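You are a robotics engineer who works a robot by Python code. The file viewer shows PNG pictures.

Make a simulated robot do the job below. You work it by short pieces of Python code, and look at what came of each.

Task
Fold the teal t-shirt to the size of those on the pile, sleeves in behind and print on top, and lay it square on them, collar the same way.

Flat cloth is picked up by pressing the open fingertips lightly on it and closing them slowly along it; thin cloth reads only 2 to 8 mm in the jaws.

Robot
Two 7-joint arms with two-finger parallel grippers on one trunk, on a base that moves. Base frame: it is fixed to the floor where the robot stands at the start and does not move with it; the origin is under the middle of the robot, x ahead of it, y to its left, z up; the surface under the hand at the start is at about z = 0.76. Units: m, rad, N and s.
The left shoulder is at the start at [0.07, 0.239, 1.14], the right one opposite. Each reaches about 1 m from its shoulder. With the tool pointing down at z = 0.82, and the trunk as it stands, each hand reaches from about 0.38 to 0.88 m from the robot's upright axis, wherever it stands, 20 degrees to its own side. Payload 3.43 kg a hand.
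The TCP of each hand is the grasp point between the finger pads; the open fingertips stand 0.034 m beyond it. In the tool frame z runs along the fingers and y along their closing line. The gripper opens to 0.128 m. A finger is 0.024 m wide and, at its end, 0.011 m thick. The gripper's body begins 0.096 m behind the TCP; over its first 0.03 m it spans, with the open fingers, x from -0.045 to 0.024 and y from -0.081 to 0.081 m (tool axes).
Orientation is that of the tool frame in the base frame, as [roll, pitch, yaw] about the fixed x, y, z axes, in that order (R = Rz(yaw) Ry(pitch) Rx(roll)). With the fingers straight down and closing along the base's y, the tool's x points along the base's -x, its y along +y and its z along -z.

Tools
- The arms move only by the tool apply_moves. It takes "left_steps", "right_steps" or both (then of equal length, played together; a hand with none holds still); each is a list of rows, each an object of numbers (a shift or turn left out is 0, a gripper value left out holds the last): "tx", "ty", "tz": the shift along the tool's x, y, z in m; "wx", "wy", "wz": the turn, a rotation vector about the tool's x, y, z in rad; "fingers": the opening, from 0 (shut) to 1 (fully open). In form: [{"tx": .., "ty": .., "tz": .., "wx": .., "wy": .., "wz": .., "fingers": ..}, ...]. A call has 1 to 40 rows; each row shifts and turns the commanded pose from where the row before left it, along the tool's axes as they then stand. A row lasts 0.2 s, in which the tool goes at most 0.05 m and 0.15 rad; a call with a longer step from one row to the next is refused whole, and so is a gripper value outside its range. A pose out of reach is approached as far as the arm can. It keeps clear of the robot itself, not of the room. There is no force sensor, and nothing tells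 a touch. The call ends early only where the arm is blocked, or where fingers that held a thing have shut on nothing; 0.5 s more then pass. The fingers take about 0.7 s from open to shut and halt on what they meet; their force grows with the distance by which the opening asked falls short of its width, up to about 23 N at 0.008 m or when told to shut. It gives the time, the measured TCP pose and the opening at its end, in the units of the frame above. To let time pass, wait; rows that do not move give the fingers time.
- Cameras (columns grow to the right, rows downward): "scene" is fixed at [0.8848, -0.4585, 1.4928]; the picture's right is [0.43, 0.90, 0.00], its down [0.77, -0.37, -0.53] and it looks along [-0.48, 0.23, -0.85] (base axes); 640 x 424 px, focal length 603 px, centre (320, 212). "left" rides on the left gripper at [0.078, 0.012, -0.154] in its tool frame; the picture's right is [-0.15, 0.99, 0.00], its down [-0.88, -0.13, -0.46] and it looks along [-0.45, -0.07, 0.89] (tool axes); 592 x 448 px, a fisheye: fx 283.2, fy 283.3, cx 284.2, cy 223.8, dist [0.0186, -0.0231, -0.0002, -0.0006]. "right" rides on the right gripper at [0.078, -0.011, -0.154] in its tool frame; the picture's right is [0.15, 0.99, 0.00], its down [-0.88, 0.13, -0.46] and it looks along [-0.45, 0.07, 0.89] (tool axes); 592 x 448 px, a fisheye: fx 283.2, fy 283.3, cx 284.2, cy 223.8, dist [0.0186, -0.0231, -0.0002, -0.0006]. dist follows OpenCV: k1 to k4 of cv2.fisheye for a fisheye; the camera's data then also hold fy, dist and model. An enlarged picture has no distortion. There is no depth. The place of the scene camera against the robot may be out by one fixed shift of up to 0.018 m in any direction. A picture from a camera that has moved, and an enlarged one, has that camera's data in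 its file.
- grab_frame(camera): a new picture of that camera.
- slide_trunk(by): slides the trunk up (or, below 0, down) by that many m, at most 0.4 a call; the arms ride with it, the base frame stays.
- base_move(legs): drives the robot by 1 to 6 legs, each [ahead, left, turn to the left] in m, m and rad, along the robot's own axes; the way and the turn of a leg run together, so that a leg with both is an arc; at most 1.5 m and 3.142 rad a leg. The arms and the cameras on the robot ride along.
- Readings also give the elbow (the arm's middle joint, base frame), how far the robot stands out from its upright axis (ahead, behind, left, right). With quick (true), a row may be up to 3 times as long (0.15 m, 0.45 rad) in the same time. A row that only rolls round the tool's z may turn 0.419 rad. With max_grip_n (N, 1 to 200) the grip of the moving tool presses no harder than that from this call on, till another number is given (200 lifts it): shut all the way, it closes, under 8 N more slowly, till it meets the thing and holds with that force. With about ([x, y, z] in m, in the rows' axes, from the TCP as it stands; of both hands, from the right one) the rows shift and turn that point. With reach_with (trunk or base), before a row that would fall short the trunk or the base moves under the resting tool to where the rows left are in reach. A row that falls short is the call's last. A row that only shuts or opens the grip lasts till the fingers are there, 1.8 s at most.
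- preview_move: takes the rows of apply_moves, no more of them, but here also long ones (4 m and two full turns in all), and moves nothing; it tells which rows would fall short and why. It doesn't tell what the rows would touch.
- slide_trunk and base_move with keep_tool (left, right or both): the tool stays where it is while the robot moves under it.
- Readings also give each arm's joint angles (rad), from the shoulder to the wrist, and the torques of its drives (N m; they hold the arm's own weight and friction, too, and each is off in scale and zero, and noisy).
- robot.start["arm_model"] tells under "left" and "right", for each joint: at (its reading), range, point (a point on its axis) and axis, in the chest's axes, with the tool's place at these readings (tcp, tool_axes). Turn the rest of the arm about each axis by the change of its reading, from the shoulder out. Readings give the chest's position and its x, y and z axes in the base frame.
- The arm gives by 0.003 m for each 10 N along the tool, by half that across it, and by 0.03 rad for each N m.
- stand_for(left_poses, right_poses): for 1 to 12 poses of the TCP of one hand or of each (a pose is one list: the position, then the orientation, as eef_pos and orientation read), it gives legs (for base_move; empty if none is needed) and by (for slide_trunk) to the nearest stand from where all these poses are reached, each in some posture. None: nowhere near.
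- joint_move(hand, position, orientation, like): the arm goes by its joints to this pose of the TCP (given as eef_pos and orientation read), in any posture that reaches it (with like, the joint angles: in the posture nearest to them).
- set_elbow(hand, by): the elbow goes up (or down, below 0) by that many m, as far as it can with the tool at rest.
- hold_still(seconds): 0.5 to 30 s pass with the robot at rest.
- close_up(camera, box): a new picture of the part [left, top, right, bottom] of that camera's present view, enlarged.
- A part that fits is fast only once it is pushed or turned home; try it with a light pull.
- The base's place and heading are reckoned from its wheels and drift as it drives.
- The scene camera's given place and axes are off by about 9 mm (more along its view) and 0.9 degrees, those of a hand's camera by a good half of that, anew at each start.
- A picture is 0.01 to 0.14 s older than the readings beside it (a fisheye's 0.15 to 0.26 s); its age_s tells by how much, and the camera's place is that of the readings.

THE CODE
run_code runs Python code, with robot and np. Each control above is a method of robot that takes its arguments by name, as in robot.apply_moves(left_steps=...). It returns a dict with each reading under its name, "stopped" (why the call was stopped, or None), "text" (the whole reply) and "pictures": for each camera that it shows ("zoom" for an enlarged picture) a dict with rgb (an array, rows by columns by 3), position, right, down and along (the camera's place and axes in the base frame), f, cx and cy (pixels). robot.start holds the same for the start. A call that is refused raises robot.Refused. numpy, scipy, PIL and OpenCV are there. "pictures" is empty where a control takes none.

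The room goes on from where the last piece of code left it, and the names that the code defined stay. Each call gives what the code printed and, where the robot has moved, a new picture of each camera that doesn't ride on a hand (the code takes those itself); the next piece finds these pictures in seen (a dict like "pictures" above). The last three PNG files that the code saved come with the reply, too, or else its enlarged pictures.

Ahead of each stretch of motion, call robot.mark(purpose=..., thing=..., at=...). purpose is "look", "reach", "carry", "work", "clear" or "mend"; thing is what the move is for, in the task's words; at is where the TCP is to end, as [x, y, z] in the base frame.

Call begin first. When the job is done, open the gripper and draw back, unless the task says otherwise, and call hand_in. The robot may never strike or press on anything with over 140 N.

Request:
begin()

```text
The code runs in /workdir/runs/start0.
time: 0.0
left_eef_pos: [0.52, -0.0528, 1.035]
left_orientation: [3.138, -0.002, -3.142]
left_grip_width: 0.1281
left_joint angles: [1.695, 0.166, -1.361, 1.737, -1.41, 1.777, -1.541]
left_joint torques: [36.58, -1.82, 11.57, 1.98, -0.22, -0.11, 0.0]
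left_elbow: [0.494, 0.278, 1.2]
right_eef_pos: [0.3659, -0.4306, 1.0087]
right_orientation: [-3.142, 0.002, 3.14]
right_grip_width: 0.1281
right_joint angles: [2.265, 1.484, -1.932, 2.356, -1.299, 1.759, -2.253]
right_joint torques: [7.83, -13.22, 8.35, -0.71, -0.37, -0.11, -0.08]
right_elbow: [0.129, -0.664, 1.174]
trunk travel left (down, up): [-0.62, 0.32]
robot x, y, heading: [0.0011, 0.0026, -0.002]
stands out: [0.59, 0.3, 0.34, 0.74]
chest position: [0.0038, -0.0022, 1.1395]
chest axes: [[1.0, 0.0, -0.0033], [0.0, 1.0, 0.002], [0.0033, -0.002, 1.0]]
at 0 s; pictures: scene
```

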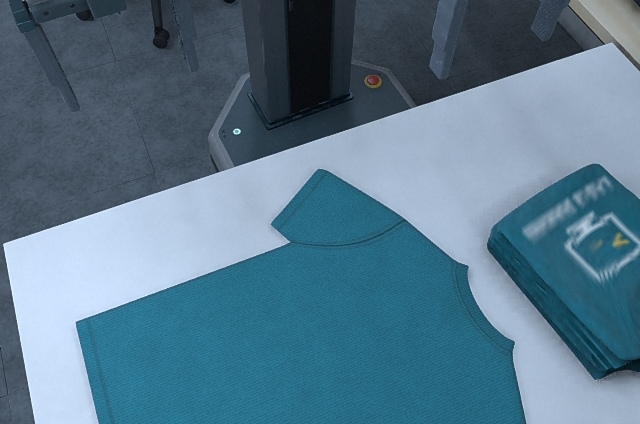

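```python
from PIL import Image
import cv2, json
print(robot.start.keys())
print(robot.start['text'] if 'text' in robot.start else '')
P={}
for c in ['left','right','scene']:
    r=robot.grab_frame(camera=c)
    p=r['pictures'][c]; P[c]=p
    print(c,{k:v for k,v in p.items() if k!='rgb'})
    Image.fromarray(p['rgb']).resize((p['rgb'].shape[1]*2,p['rgb'].shape[0]*2),Image.LANCZOS).save(f'{c}0.png')
```

```text
dict_keys(['stopped', 'text', 'time', 'left_eef_pos', 'left_orientation', 'left_grip_width', 'left_joint angles', 'left_joint torques', 'left_elbow', 'right_eef_pos', 'right_orientation', 'right_grip_width', 'right_joint angles', 'right_joint torques', 'right_elbow', 'trunk travel left (down, up)', 'robot x, y, heading', 'stands out', 'chest position', 'chest axes', 'pictures', 'arm_model'])
time: 0.0
left_eef_pos: [0.52, -0.0528, 1.035]
left_orientation: [3.138, -0.002, -3.142]
left_grip_width: 0.1281
left_joint angles: [1.695, 0.166, -1.361, 1.737, -1.41, 1.777, -1.541]
left_joint torques: [36.58, -1.82, 11.57, 1.98, -0.22, -0.11, 0.0]
left_elbow: [0.494, 0.278, 1.2]
right_eef_pos: [0.3659, -0.4306, 1.0087]
right_orientation: [-3.142, 0.002, 3.14]
right_grip_width: 0.1281
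right_joint angles: [2.265, 1.484, -1.932, 2.356, -1.299, 1.759, -2.253]
right_joint torques: [7.83, -13.22, 8.35, -0.71, -0.37, -0.11, -0.08]
right_elbow: [0.129, -0.664, 1.174]
trunk travel left (down, up): [-0.62, 0.32]
robot x, y, heading: [0.0011, 0.0026, -0.002]
stands out: [0.59, 0.3, 0.34, 0.74]
chest position: [0.0038, -0.0022, 1.1395]
chest axes: [[1.0, 0.0, -0.0033], [0.0, 1.0, 0.002], [0.0033, -0.002, 1.0]]
left {'position': array([ 0.4422, -0.0414,  1.1887]), 'right': array([0.1465, 0.9892, 0.0023]), 'down': array([ 0.881 , -0.1316,  0.4545]), 'along': array([ 0.45  , -0.0646, -0.8907]), 'f': 283.2, 'cx': 284.2, 'cy': 223.8, 'fy': 283.3, 'dist': array([ 0.0186, -0.0231, -0.0002, -0.0006]), 'model': 'fisheye', 'age_s': 0.178}
right {'position': array([ 0.2882, -0.4428,  1.1626]), 'right': array([-1.446e-01,  9.895e-01, -1.000e-04]), 'down': array([0.8794, 0.1285, 0.4584]), 'along': array([ 0.4536,  0.0662, -0.8887]), 'f': 283.2, 'cx': 284.2, 'cy': 223.8, 'fy': 283.3, 'dist': array([ 0.0186, -0.0231, -0.0002, -0.0006]), 'model': 'fisheye', 'age_s': 0.176}
scene {'position': array([ 0.8848, -0.4585,  1.4928]), 'right': array([0.4322, 0.9018, 0.    ]), 'down': array([ 0.7661, -0.3671, -0.5276]), 'along': array([-0.4758,  0.228 , -0.8495]), 'f': 603.2, 'cx': 320.0, 'cy': 212.0, 'age_s': 0.112}
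at 0 s; pictures: left0.png, right0.png, scene0.png
```

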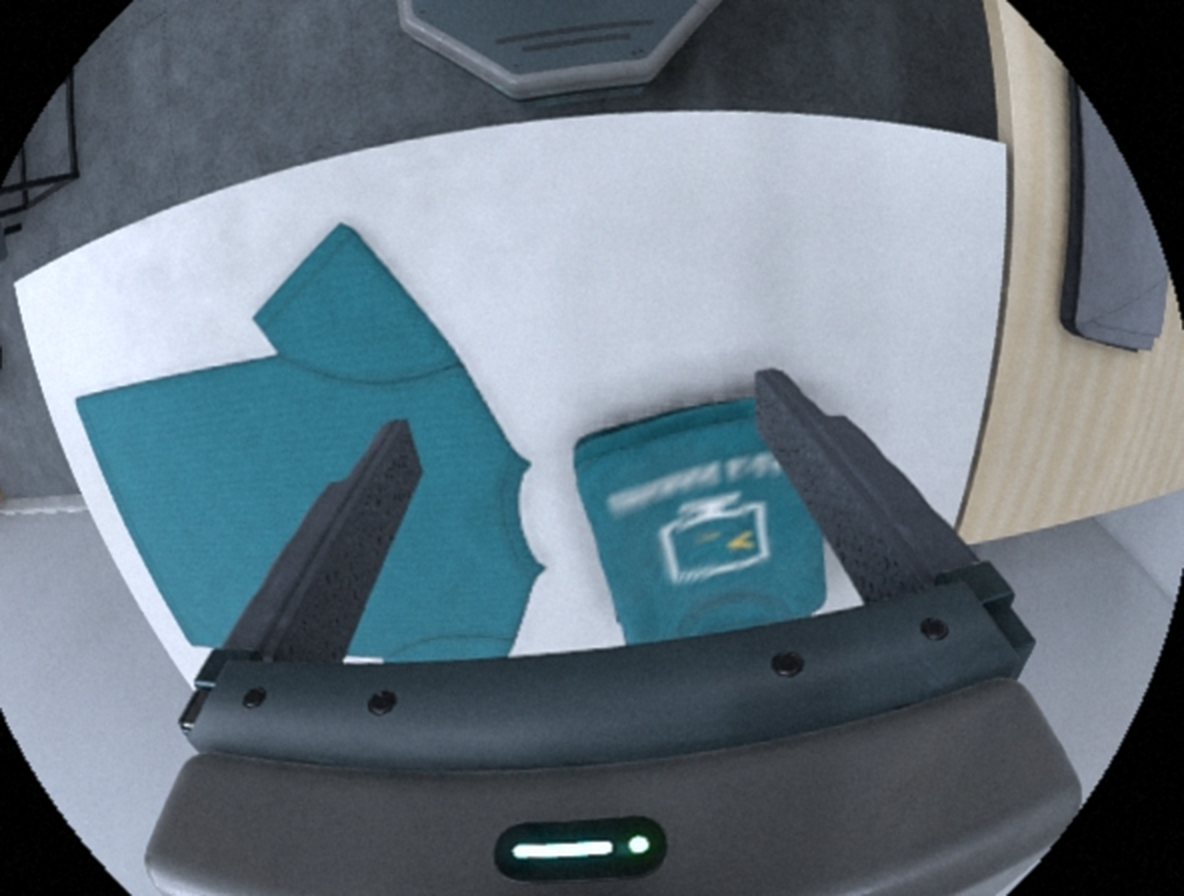

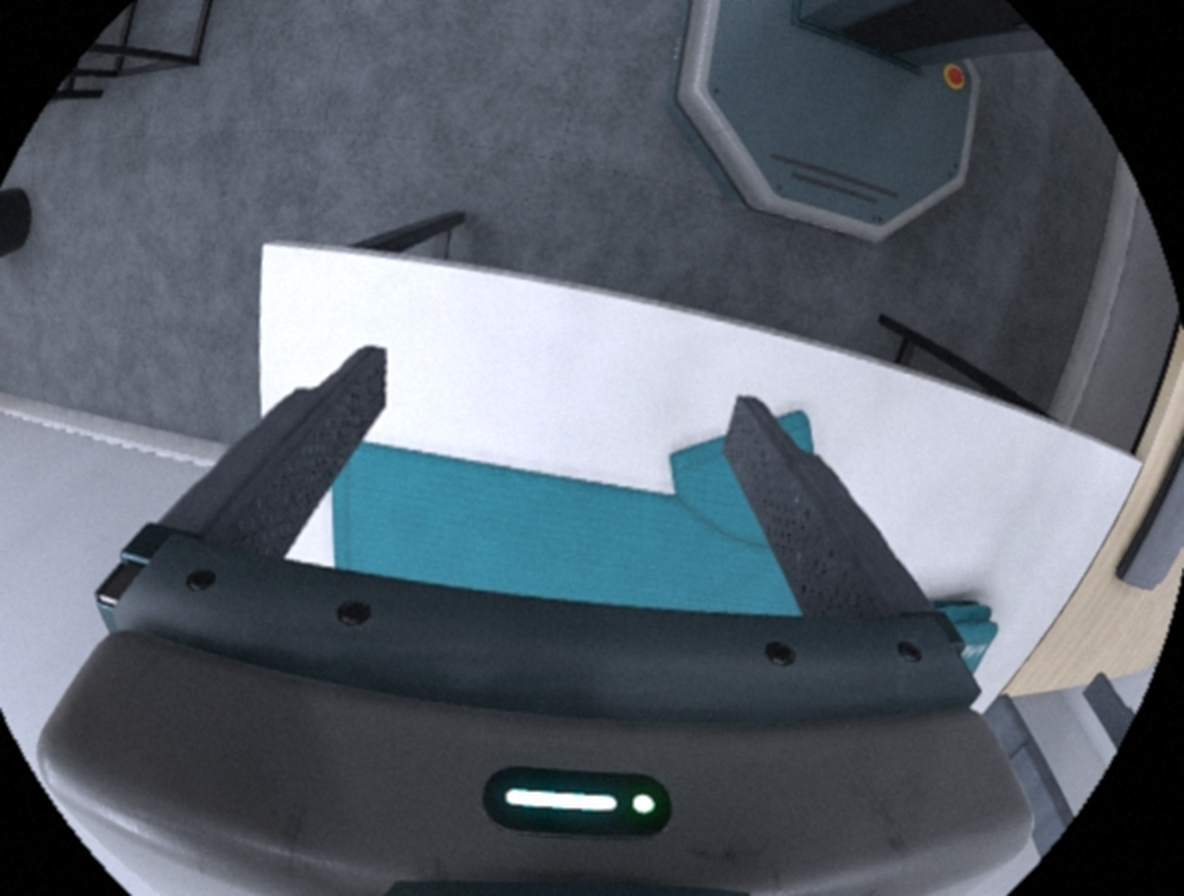

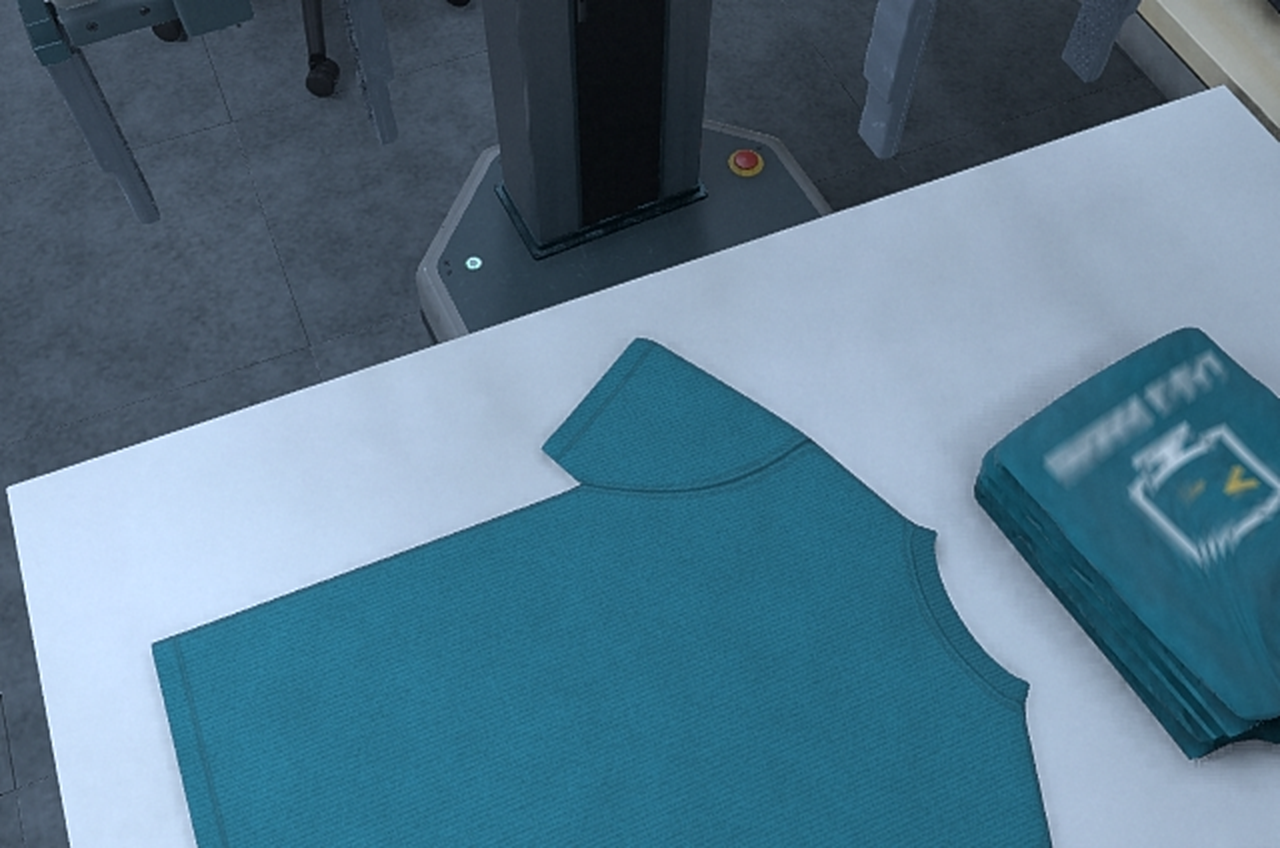

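```python
def proj(p,X):
    X=np.asarray(X,float); d=X-p['position']
    x=d@p['right']; y=d@p['down']; z=d@p['along']
    if p.get('model')=='fisheye':
        r=np.hypot(x,y); th=np.arctan2(r,z); k=p['dist']
        td=th*(1+k[0]*th**2+k[1]*th**4+k[2]*th**6+k[3]*th**8)
        s=td/np.maximum(r,1e-9)
        u=p['f']*x*s+p['cx']; v=p['fy']*y*s+p['cy']
        u=np.where(th>1.4,-1e4,u)
    else:
        u=p['f']*x/z+p['cx']; v=p['f']*y/z+p['cy']
        u=np.where(z<=0,-1e4,u)
    return np.stack([u,v],-1)
def ray(p,u,v):
    if p.get('model')=='fisheye':
        a=(u-p['cx'])/p['f']; b=(v-p['cy'])/p['fy']; td=np.hypot(a,b); k=p['dist']; th=td
        for i in range(20):
            th=td/(1+k[0]*th**2+k[1]*th**4+k[2]*th**6+k[3]*th**8)
        s=np.sin(th)/max(td,1e-9)
        d=a*s*p['right']+b*s*p['down']+np.cos(th)*p['along']
    else:
        d=(u-p['cx'])/p['f']*p['right']+(v-p['cy'])/p['f']*p['down']+p['along']
    return d/np.linalg.norm(d)
def hit(p,u,v,z=0.76):
    d=ray(p,u,v); t=(z-p['position'][2])/d[2]; return p['position']+t*d
def tri(obs):
    A=np.zeros((3,3));b=np.zeros(3)
    for p,u,v in obs:
        d=ray(p,u,v); M=np.eye(3)-np.outer(d,d); A+=M; b+=M@p['position']
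    X=np.linalg.solve(A,b)
    return X,[np.round(proj(p,X)-[u,v],1) for p,u,v in obs]
def top(p,z=0.76,xr=(0.25,1.05),yr=(-0.75,0.45),s=1000,grid=True,name=None):
    # up = +x, left = +y
    xs=np.arange(xr[1],xr[0],-1/s); ys=np.arange(yr[1],yr[0],-1/s)
    X=np.stack(np.broadcast_arrays(xs[:,None],ys[None,:],z),-1)
    uv=proj(p,X).astype(np.float32)
    im=cv2.remap(np.ascontiguousarray(p['rgb']),uv[...,0],uv[...,1],cv2.INTER_CUBIC)
    if grid:
        o=im.copy()
        for x in np.arange(np.ceil(xr[0]*20)/20,xr[1],0.05):
            r=int(round((xr[1]-x)*s)); cv2.line(o,(0,r),(im.shape[1],r),(255,255,0),1)
            cv2.putText(im,f'{x:.2f}',(2,r-2),0,0.45,(255,0,0),1);cv2.putText(o,f'{x:.2f}',(2,r-2),0,0.45,(255,0,0),1)
        for y in np.arange(np.ceil(yr[0]*20)/20,yr[1],0.05):
            c=int(round((yr[1]-y)*s)); cv2.line(o,(c,0),(c,im.shape[0]),(255,255,0),1)
            cv2.putText(im,f'{y:.2f}',(c+2,12),0,0.4,(255,0,0),1);cv2.putText(o,f'{y:.2f}',(c+2,12),0,0.4,(255,0,0),1)
        im=cv2.addWeighted(im,0.75,o,0.25,0)
    if name: Image.fromarray(im).save(name)
    return im
for c in P: top(P[c],name=f'top_{c}.png')
```

```text
at 0 s; pictures: top_left.png, top_right.png, top_scene.png
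```

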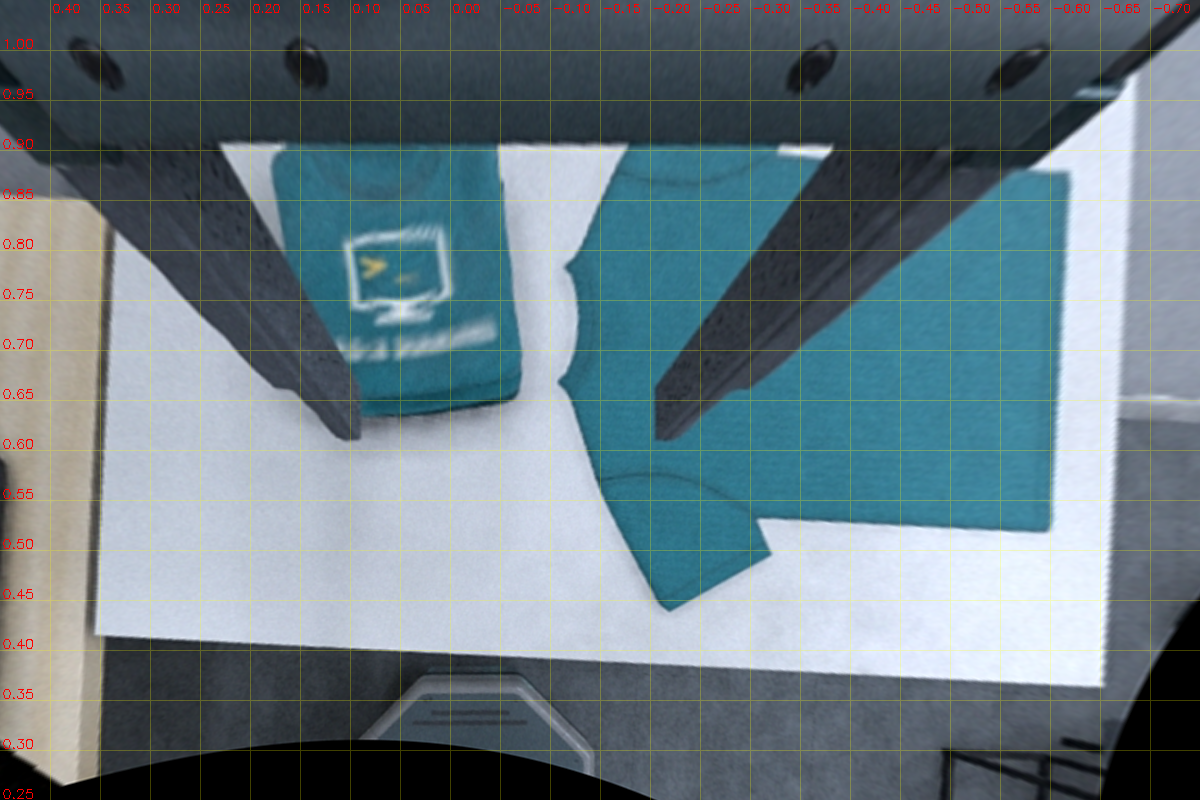

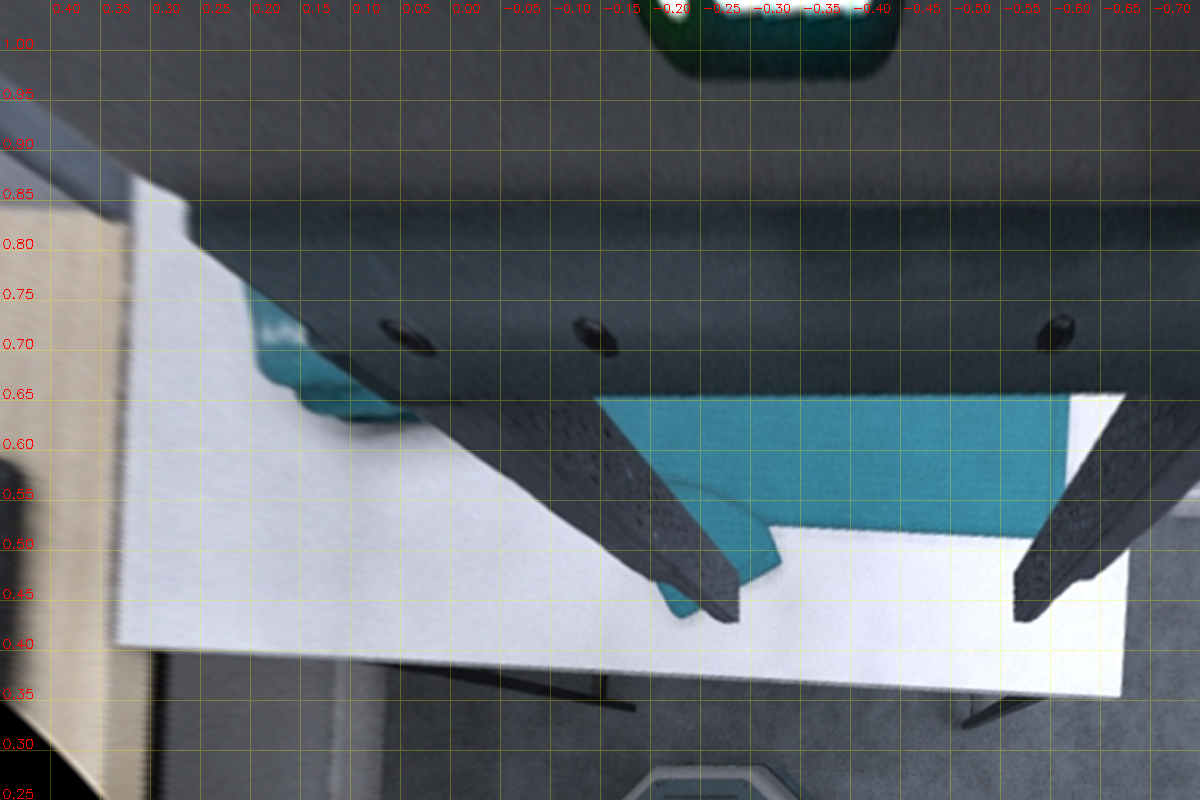

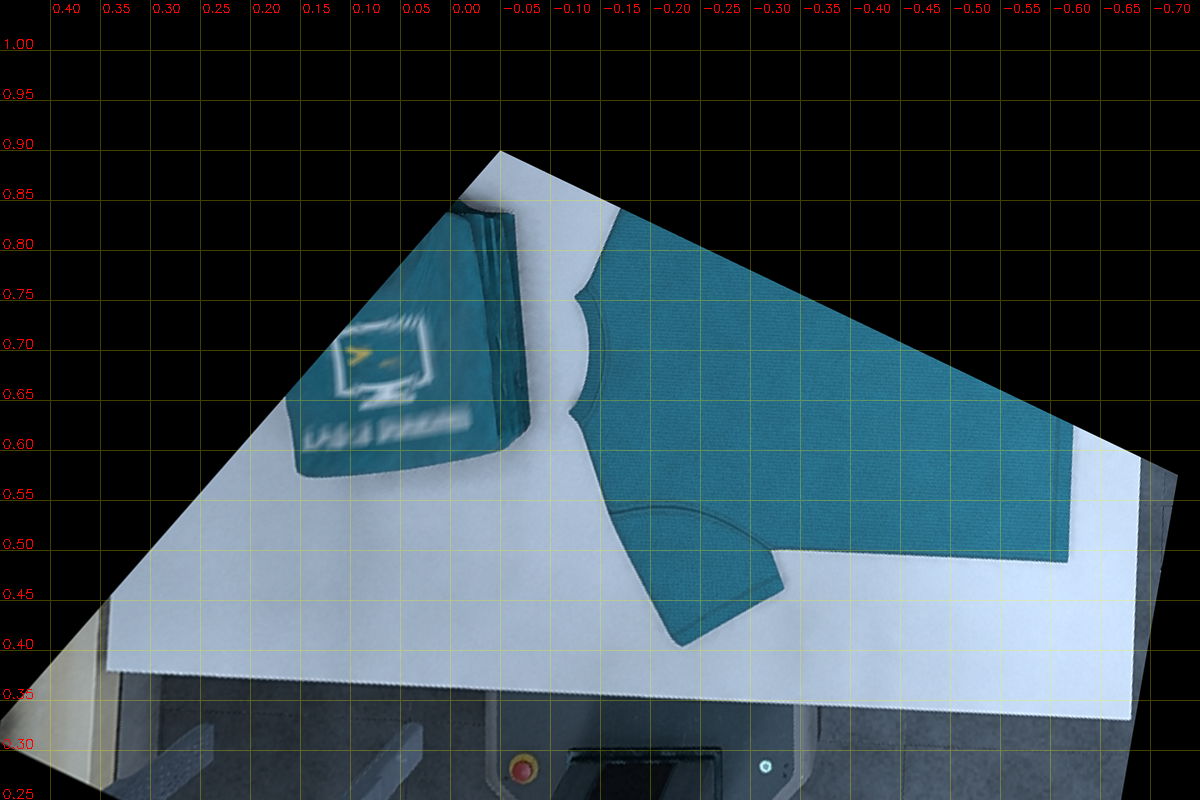

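```python
Z={}
def zoom(c,box,name=None):
    r=robot.close_up(camera=c,box=box); p=r['pictures']['zoom']
    if name: Image.fromarray(p['rgb']).save(name)
    return p
Z['pile_s']=zoom('scene',[460,150,640,400],'z1.png')
Z['pile_l']=zoom('left',[270,170,440,340],'z2.png')
Z['collar']=zoom('scene',[380,200,560,380],'z3.png')
for k,p in Z.items(): print(k,p['rgb'].shape,{a:b for a,b in p.items() if a!='rgb'})
print(json.dumps(robot.start['arm_model'],default=lambda o:np.asarray(o).tolist()))
```

```text
pile_s (424, 640, 3) {'position': array([ 0.8848, -0.4585,  1.4928]), 'right': array([0.4322, 0.9018, 0.    ]), 'down': array([ 0.7661, -0.3671, -0.5276]), 'along': array([-0.4758,  0.228 , -0.8495]), 'f': 1023.1, 'cx': 97.3, 'cy': 105.2, 'age_s': 0.112}
pile_l (592, 592, 3) {'position': array([ 0.4422, -0.0414,  1.1887]), 'right': array([0.1465, 0.9892, 0.0023]), 'down': array([ 0.881 , -0.1316,  0.4545]), 'along': array([ 0.45  , -0.0646, -0.8907]), 'f': 837.7, 'cx': 44.3, 'cy': 181.4, 'age_s': 0.178}
collar (424, 640, 3) {'position': array([ 0.8848, -0.4585,  1.4928]), 'right': array([0.4322, 0.9018, 0.    ]), 'down': array([ 0.7661, -0.3671, -0.5276]), 'along': array([-0.4758,  0.228 , -0.8495]), 'f': 1420.9, 'cx': -33.3, 'cy': 28.3, 'age_s': 0.112}
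{"left": {"at": [1.69524, 0.16528, -1.36136, 1.73625, -1.41075, 1.77605, -1.54182], "range": [[-1.15192, 2.96706], [-0.40143, 2.56563], [-2.56563, 2.56563], [0.03491, 2.51327], [-2.86234, 2.86234], [-2.00713, 2.00713], [-3.00197, 3.00197]], "point": [[0.0662, 0.1655, 0.0003], [0.0662, 0.2417, 0.0001], [0.192, 0.2629, 0.0162], [0.4897, 0.2808, 0.0613], [0.5187, 0.1755, 0.0886], [0.5119, -0.0484, 0.1355], [0.5122, -0.0485, 0.0805]], "axis": [[0.0, -1.0, 0.002], [-0.1274, 0.0019, 0.9918], [-0.9783, -0.1647, -0.1253], [0.1585, -0.207, -0.9654], [0.0298, 0.9783, -0.2049], [0.9996, -0.0293, 0.0054], [-0.0054, 0.0012, 1.0]], "slides": [false, false, false, false, false, false, false], "tcp": [0.5131, -0.0487, -0.1005], "tool_axes": [[-1.0, 0.0003, -0.0054], [0.0003, 1.0, -0.0012], [0.0054, -0.0012, -1.0]]}, "right": {"at": [2.26474, 1.48353, -1.93173, 2.35585, -1.29905, 1.75964, -2.25252], "range": [[-1.15192, 2.96706], [-0.40143, 2.56563], [-2.56563, 2.56563], [0.03491, 2.51327], [-2.86234, 2.86234], [-2.00713, 2.00713], [-3.00197, 3.00197]], "point": [[0.0662, -0.1611, 0.0009], [0.0662, -0.2372, 0.001], [0.0748, -0.3652, 0.0085], [0.1256, -0.6612, 0.0366], [0.2155, -0.6002, 0.066], [0.357, -0.4258, 0.1097], [0.3575, -0.426, 0.0547]], "axis": [[0.0, -1.0, 0.002], [0.6422, -0.0015, -0.7666], [0.0669, -0.9961, 0.058], [-0.331, 0.0327, 0.9431], [0.6185, 0.7623, 0.1907], [-0.7753, 0.6315, -0.0094], [0.0092, -0.0036, -1.0]], "slides": [false, false, false, false, false, false, false], "tcp": [0.3592, -0.4266, -0.1263], "tool_axes": [[-1.0, 0.0018, -0.0092], [0.0019, 1.0, -0.0035], [0.0092, -0.0036, -1.0]]}}
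at 0 s; pictures: z1.png, z2.png, z3.png
```

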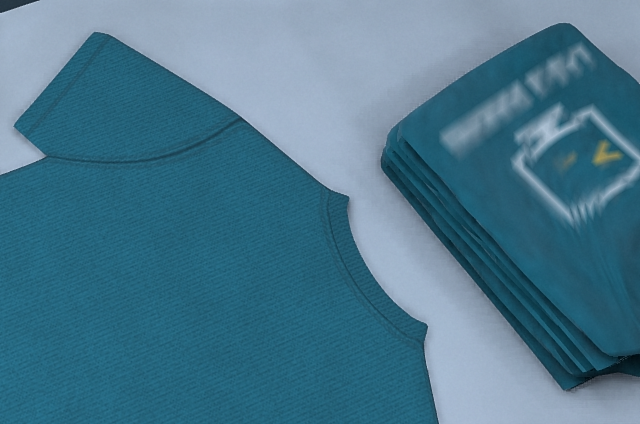

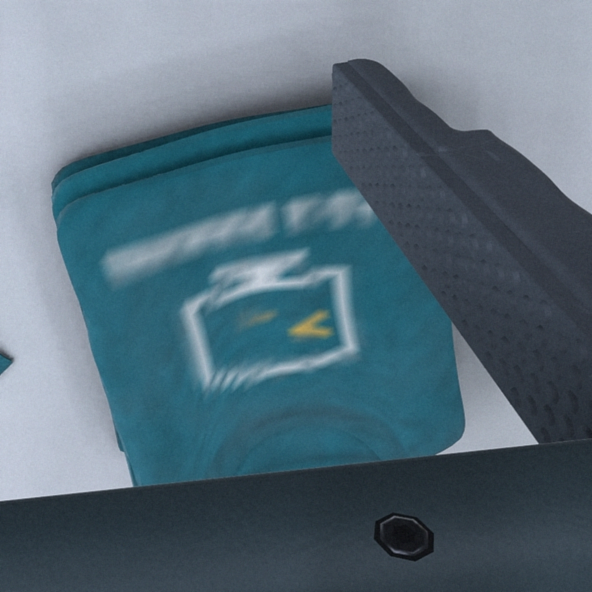

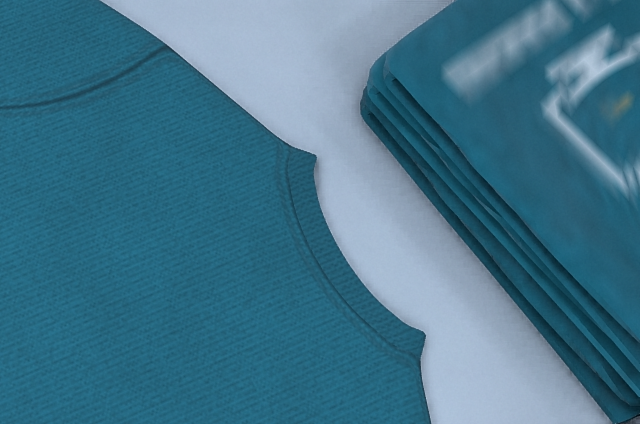

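```python
from scipy.spatial.transform import Rotation as Rot
from scipy.optimize import least_squares
S0=robot.start
def Rm(o): return Rot.from_euler('xyz',o).as_matrix()
def tips(r,h,x=0.0,dy=0.0055):
    R=Rm(r[h+'_orientation']); p=np.array(r[h+'_eef_pos']); w=r[h+'_grip_width']/2+dy
    return [p+R@np.array([x,s*w,0.034]) for s in (-1,1)]
za=zoom('scene',[30,20,230,130]); zb=zoom('scene',[400,0,580,100])
for z,h,n in ((za,'right','z1.png'),(zb,'left','z2.png')):
    im=cv2.resize(z['rgb'],None,fx=2,fy=2,interpolation=cv2.INTER_CUBIC)
    im=np.clip(im.astype(float)*1.6,0,255).astype(np.uint8)
    for x in (-0.006,0.006):
      for dy in (0,0.011):
        for t in tips(S0,h,x,dy):
            uv=proj(z,t)*2; cv2.circle(im,tuple(int(a) for a in uv),2,(255,0,0),-1)
    print(h,[proj(z,t)*2 for t in tips(S0,h)])
    Image.fromarray(im).save(n)
im=cv2.resize(P['left']['rgb'],None,fx=2,fy=2,interpolation=cv2.INTER_CUBIC)
for x in (-0.006,0.006):
  for dy in (0,0.011):
    for t in tips(S0,'left',x,dy):
        uv=proj(P['left'],t)*2; cv2.circle(im,tuple(int(a) for a in uv),2,(255,0,0),-1)
im2=cv2.resize(P['right']['rgb'],None,fx=2,fy=2,interpolation=cv2.INTER_CUBIC)
for x in (-0.006,0.006):
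  for dy in (0,0.011):
    for t in tips(S0,'right',x,dy):
        uv=proj(P['right'],t)*2; cv2.circle(im2,tuple(int(a) for a in uv),2,(255,0,0),-1)
Image.fromarray(cv2.resize(np.vstack([im[320:520,300:860],im2[300:500,300:860]]),None,fx=2,fy=2,interpolation=cv2.INTER_CUBIC)).save('z3.png')
```

```text
right [array([364.14145082, 680.24537584]), array([1113.97300588,  430.62871573])]
left [array([365.41056318, 587.21894918]), array([1093.00528142,  313.88626369])]
at 0 s; pictures: z1.png, z2.png, z3.png
```

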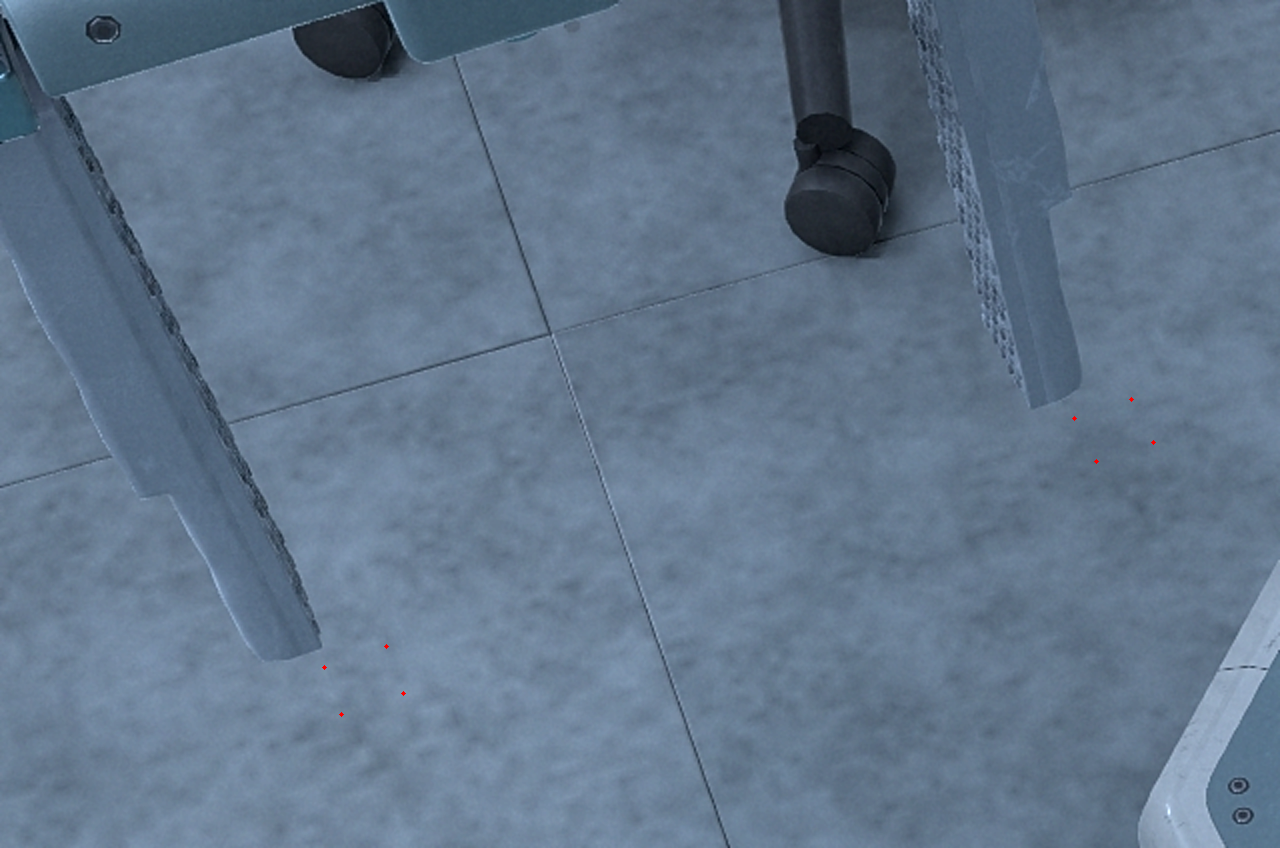

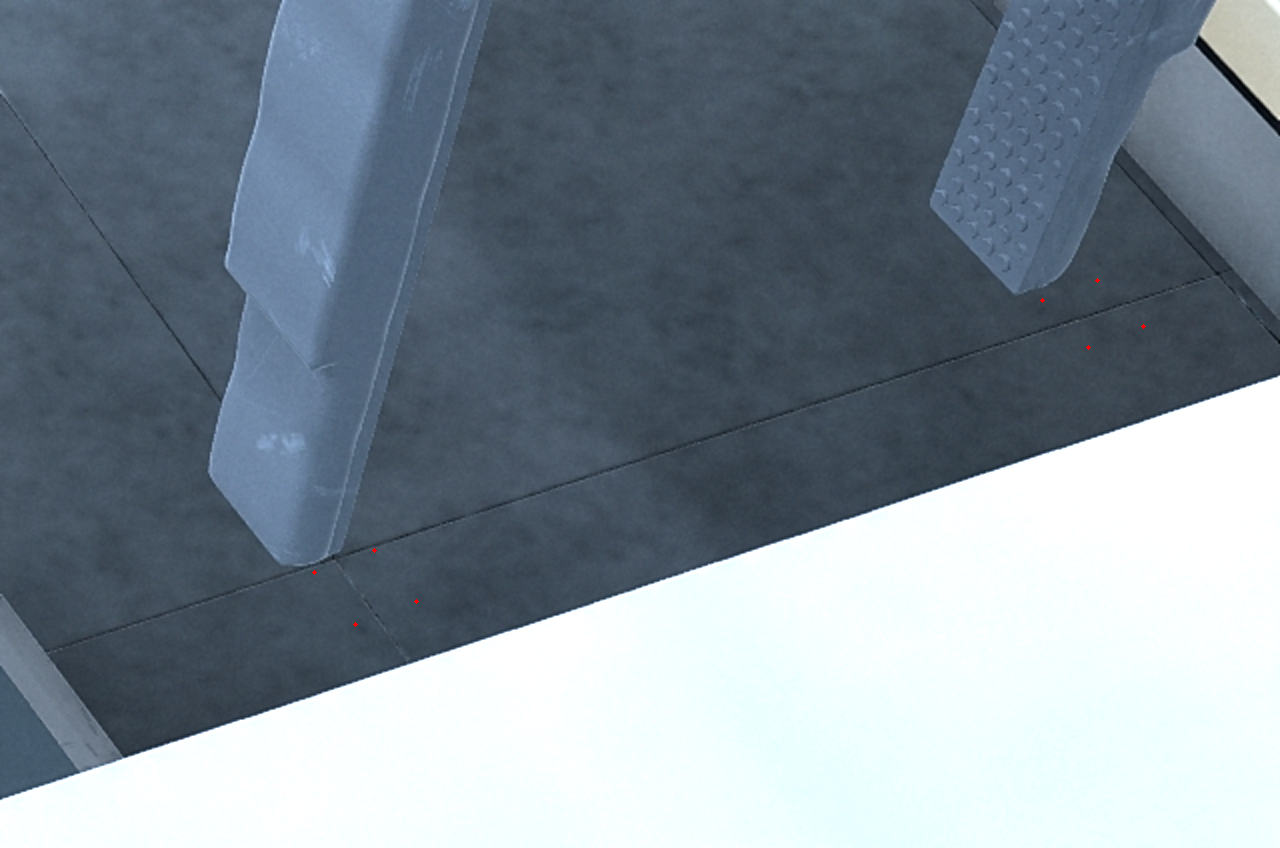

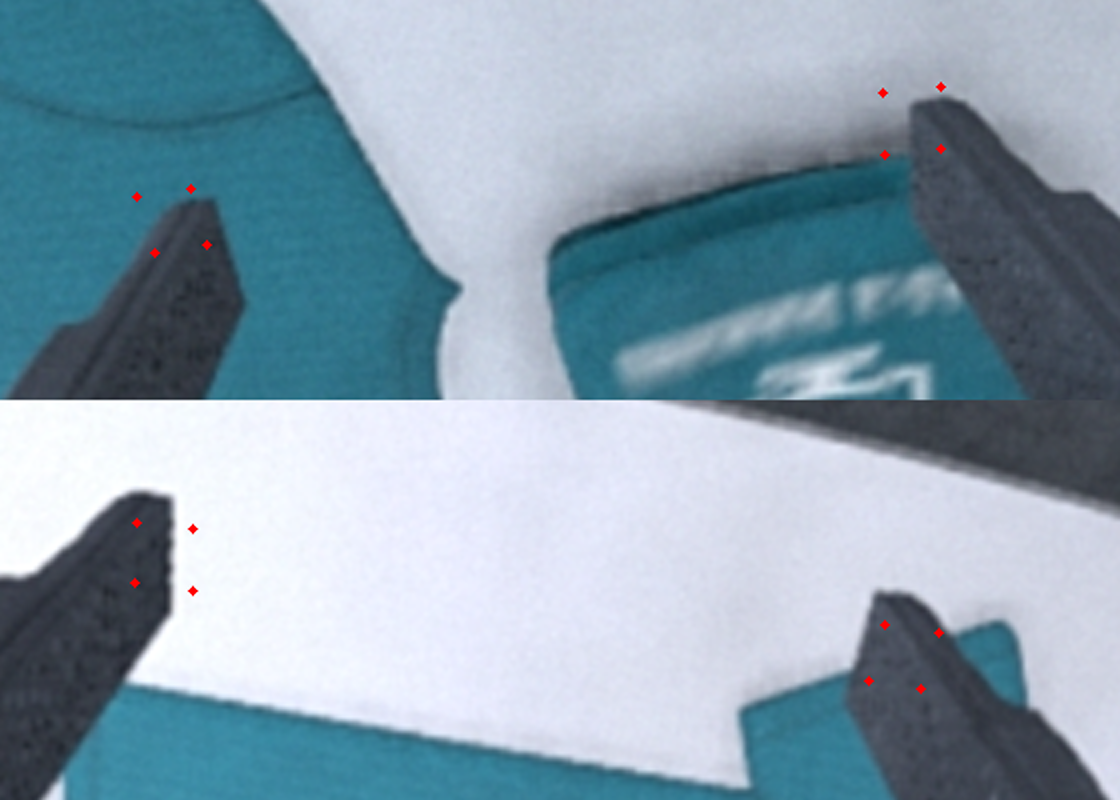

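```python
def tp(r,h,x,s,z=0.034):
    return np.array(r[h+'_eef_pos'])+Rm(r[h+'_orientation'])@np.array([x,s*r[h+'_grip_width']/2,z])
def corr(p,c):
    # c: 6 numbers in the camera's own axes
    q=dict(p); A=np.stack([p['right'],p['down'],p['along']],1)
    U,_,Vt=np.linalg.svd(A); A=U@Vt
    q['position']=p['position']+A@c[:3]; B=A@Rot.from_rotvec(c[3:6]).as_matrix()
    q['right'],q['down'],q['along']=B.T; return q
known=[('scene',za,(321/2,647/2),tp(S0,'right',-.012,-1)),('scene',za,(1031/2,408/2),tp(S0,'right',-.012,1)),
('scene',zb,(341/2,553/2),tp(S0,'left',-.012,-1)),('scene',zb,(1016/2,294/2),tp(S0,'left',-.012,1)),('scene',zb,(930/2,205/2),tp(S0,'left',.012,1))]
for (u,v),x,s in (((214,199),.012,-1),((245,302),-.012,-1),((910,104),.012,1),((914,217),-.012,1)):
    known.append(('left',P['left'],((u/2+300)/2,(v/2+320)/2),tp(S0,'left',x,s)))
for (u,v),x,s in (((173,97),.012,-1),((171,212),-.012,-1),((876,192),.012,1),((846,300),-.012,1)):
    known.append(('right',P['right'],((u/2+300)/2,(v/2+300)/2),tp(S0,'right',x,s)))
obs={'tR':dict(left=(15,285),right=(264,243),scene=(7,489)),'tL':dict(left=(1006,145),right=(1142,463),scene=(1225,86)),
'slv_top':dict(left=(343,223),right=(803,410),scene=(644,337)),'slv_low':dict(left=(254,318),right=(670,455),scene=(542,449)),
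'pit':dict(left=(277,354),right=(675,494),scene=(581,485)),'hemN':dict(left=(77,400),scene=(152,645)),
'colN':dict(left=(531,464),scene=(937,532)),'colF':dict(left=(547,568),scene=(1029,684)),'shN':dict(left=(463,365),scene=(810,440))}
names=list(obs); cams=['scene','left','right']
def unpack(x): return {c:x[6*i:6*i+6] for i,c in enumerate(cams)},x[18],x[19:].reshape(-1,2)
def res(x):
    C,z,pts=unpack(x); r=[]
    for c,p,uv,X in known: r+=list((proj(corr(p,C[c]),X)-uv)/(0.7 if c!='scene' else 2.5))
    for n,xy in zip(names,pts):
        for c,uv in obs[n].items():
            r+=list((proj(corr(P[c],C[c]),[*xy,z+(0 if n[0]=='t' else 0.002)])-np.array(uv)/2)/0.7)
    r+=list(C['scene']/np.array([.01,.01,.012,.012,.012,.012]))
    for c in cams[1:]: r+=list(C[c]/np.array([.003,.003,.004,.007,.007,.007]))
    r.append((z-0.76)/0.01)
    return np.array(r)
x0=np.r_[np.zeros(18),0.76,np.concatenate([hit(P['left'],*(np.array(obs[n]['left'])/2))[:2] for n in names])]
sol=least_squares(res,x0,x_scale=0.01); CAL,ZT,pts=unpack(sol.x)
print(CAL,ZT,np.sqrt(np.diag(np.linalg.inv(sol.jac.T@sol.jac)))[18:23]); print(dict(zip(names,np.round(pts,4)))); print(np.round(sol.fun,1))
PC={c:corr(P[c],CAL[c]) for c in cams}
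a=top(PC['left'],ZT+.002,name='top_left.png'); b=top(PC['scene'],ZT+.002,name='top_scene.png')
```

```text
{'scene': array([ 0.00451817,  0.00366547, -0.00079339, -0.01276353,  0.01387402,
        0.00102121]), 'left': array([-0.00349765, -0.00556227, -0.00210345,  0.00431092, -0.00946792,
       -0.00123096]), 'right': array([ 0.00274622,  0.0009588 ,  0.00034216, -0.00017803,  0.00421467,
        0.00074344])} 0.759137075508077 [0.00129832 0.00128441 0.00142127 0.00170236 0.00275043]
{'tR': array([ 0.3551, -0.6655]), 'tL': array([0.4093, 0.3486]), 'slv_top': array([ 0.4316, -0.2213]), 'slv_low': array([ 0.4872, -0.3255]), 'pit': array([ 0.5237, -0.3127]), 'hemN': array([ 0.5108, -0.6053]), 'colN': array([ 0.6601, -0.1124]), 'colF': array([ 0.7746, -0.1185]), 'shN': array([ 0.5619, -0.1523])}
[ 0.4 -0.5 -1.2  0.6  1.  -0.7  0.3  0.4 -0.2 -0.6  0.  -1.6  0.7  1.5
 -0.2 -1.3 -1.   1.2  0.7 -1.6  0.4  1.1 -0.1 -0.9 -1.1  1.4 -0.7 -0.3
 -1.3  1.   0.7 -0.9  0.1 -0.4 -0.4  0.7 -0.  -0.1  0.8  0.3  1.6  0.1
 -1.8  0.9 -0.2 -0.   0.2 -0.9  0.3  0.8  0.3  0.5 -0.1 -0.4 -0.1 -0.2
 -0.7 -0.4  0.3  0.3  0.7  0.4 -0.6 -0.   0.3  0.5 -0.3 -0.1 -0.9 -0.8
  0.9  0.4  0.5  0.4 -0.1 -1.1  1.2  0.1 -1.2 -1.9 -0.5  0.6 -1.4 -0.2
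  0.9  0.3  0.1 -0.   0.6  0.1 -0.1]
at 0 s; pictures: top_left.png, top_scene.png
```

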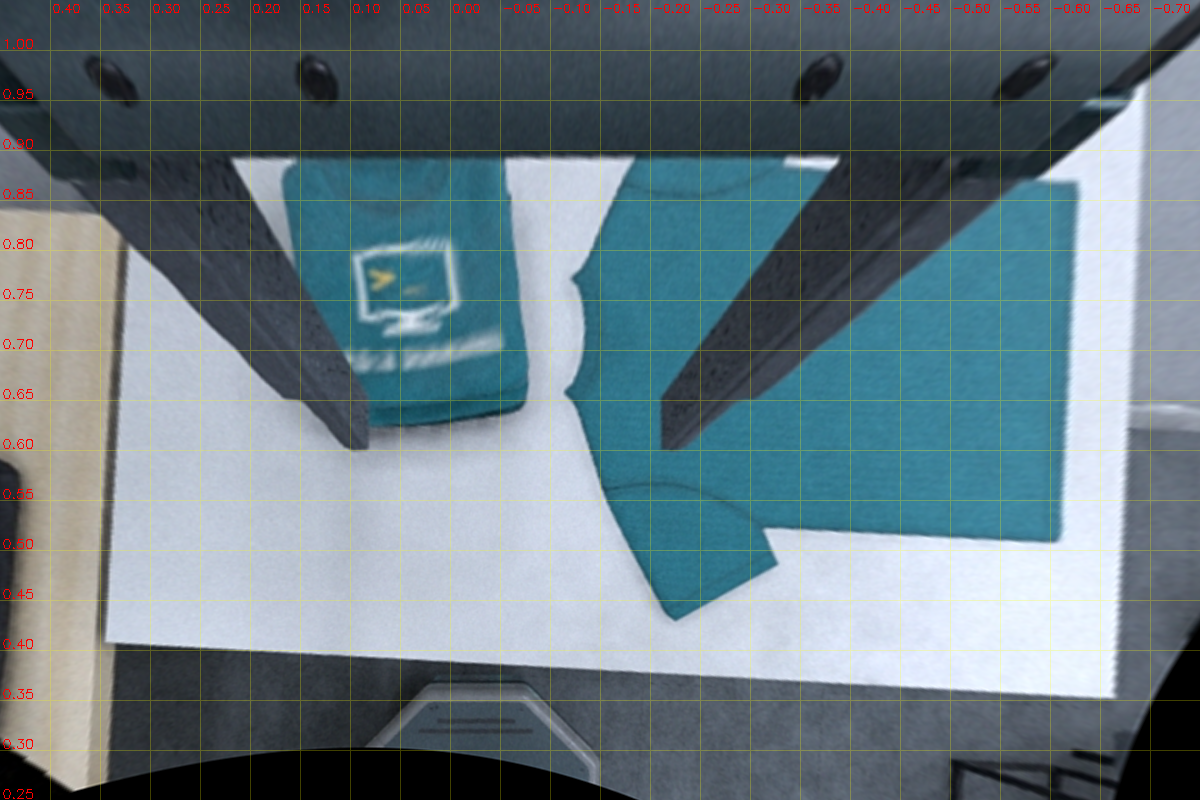

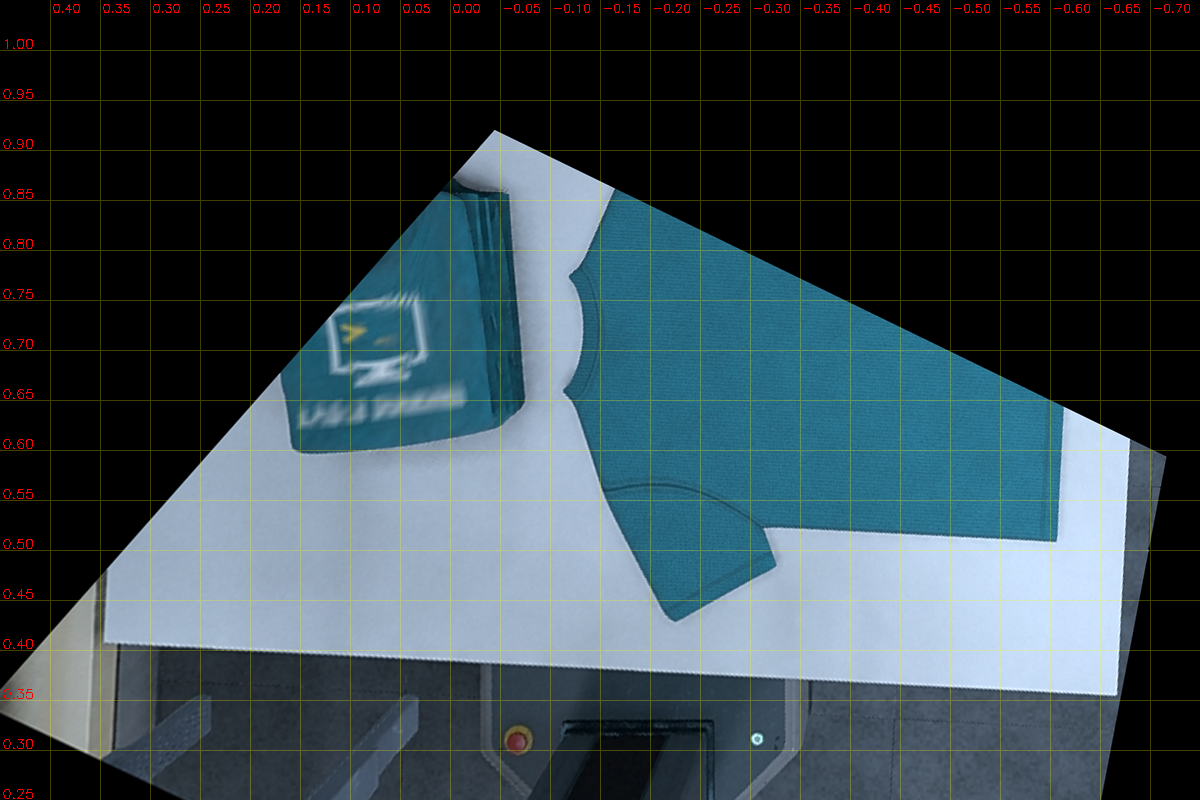

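```python
ZL=corr(Z['pile_l'],CAL['left']); ZS=corr(Z['pile_s'],CAL['scene'])
print('chevron',tri([(ZL,291,331),(ZS,598,164)]))
print('mon corner',tri([(ZL,187,302),(ZS,516,163)]))
print('mon corner2',tri([(ZL,345,270),(ZS,592,108)]))
print('text',tri([(ZL,106,268),(ZS,446,146)]))
ims=[top(p,0.81,xr=(0.55,0.92),yr=(-0.12,0.2),s=1800) for p in (ZL,PC['scene'])]
Image.fromarray(np.hstack(ims)).save('z1.png')
a=top(PC['right'],0.0,xr=(-0.4,1.0),yr=(-1.2,0.8),s=600,name='z2.png')
print('base front',hit(PC['left'],520/2,97/2,0.15),hit(PC['left'],655/2,80/2,0.15), tri([(PC['left'],520/2,97/2),(PC['right'],750/2,205/2)]),tri([(PC['left'],655/2,80/2),(PC['right'],878/2,238/2)]))
print('foot R',hit(PC['right'],463/2,216/2,0.02),'foot L',hit(PC['right'],882/2,318/2,0.02))
print('column',hit(PC['scene'],540/2,255/2,0.2),hit(PC['scene'],705/2,192/2,0.2))
```

```text
chevron (array([0.73493505, 0.0468707 , 0.8127222 ]), [array([2.3, 1.3]), array([-1.9,  0.4])])
mon corner (array([ 0.70721911, -0.00841894,  0.81279393]), [array([2.1, 1.2]), array([-1.8,  0.2])])
mon corner2 (array([0.69552148, 0.07367145, 0.81659436]), [array([0.6, 0.3]), array([-0.5,  0.1])])
text (array([ 0.6745439 , -0.04994761,  0.81889433]), [array([0.4, 0.2]), array([-0.3,  0. ])])
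base front [ 0.26668762 -0.11041075  0.15      ] [0.2670705  0.12688628 0.15      ] (array([ 0.27232807, -0.11125407,  0.15996014]), [array([-0.2,  1.1]), array([ 0.7, -0.9])]) (array([0.27539703, 0.11543148, 0.22949325]), [array([ 0.3, -1.3]), array([-0.7,  1. ])])
foot R [ 0.39118686 -0.6311784   0.02      ] foot L [0.44044634 0.30881123 0.02      ]
column [-0.10499604 -0.10484452  0.2       ] [-0.10870156  0.1513396   0.2       ]
at 0 s; pictures: z1.png, z2.png
```

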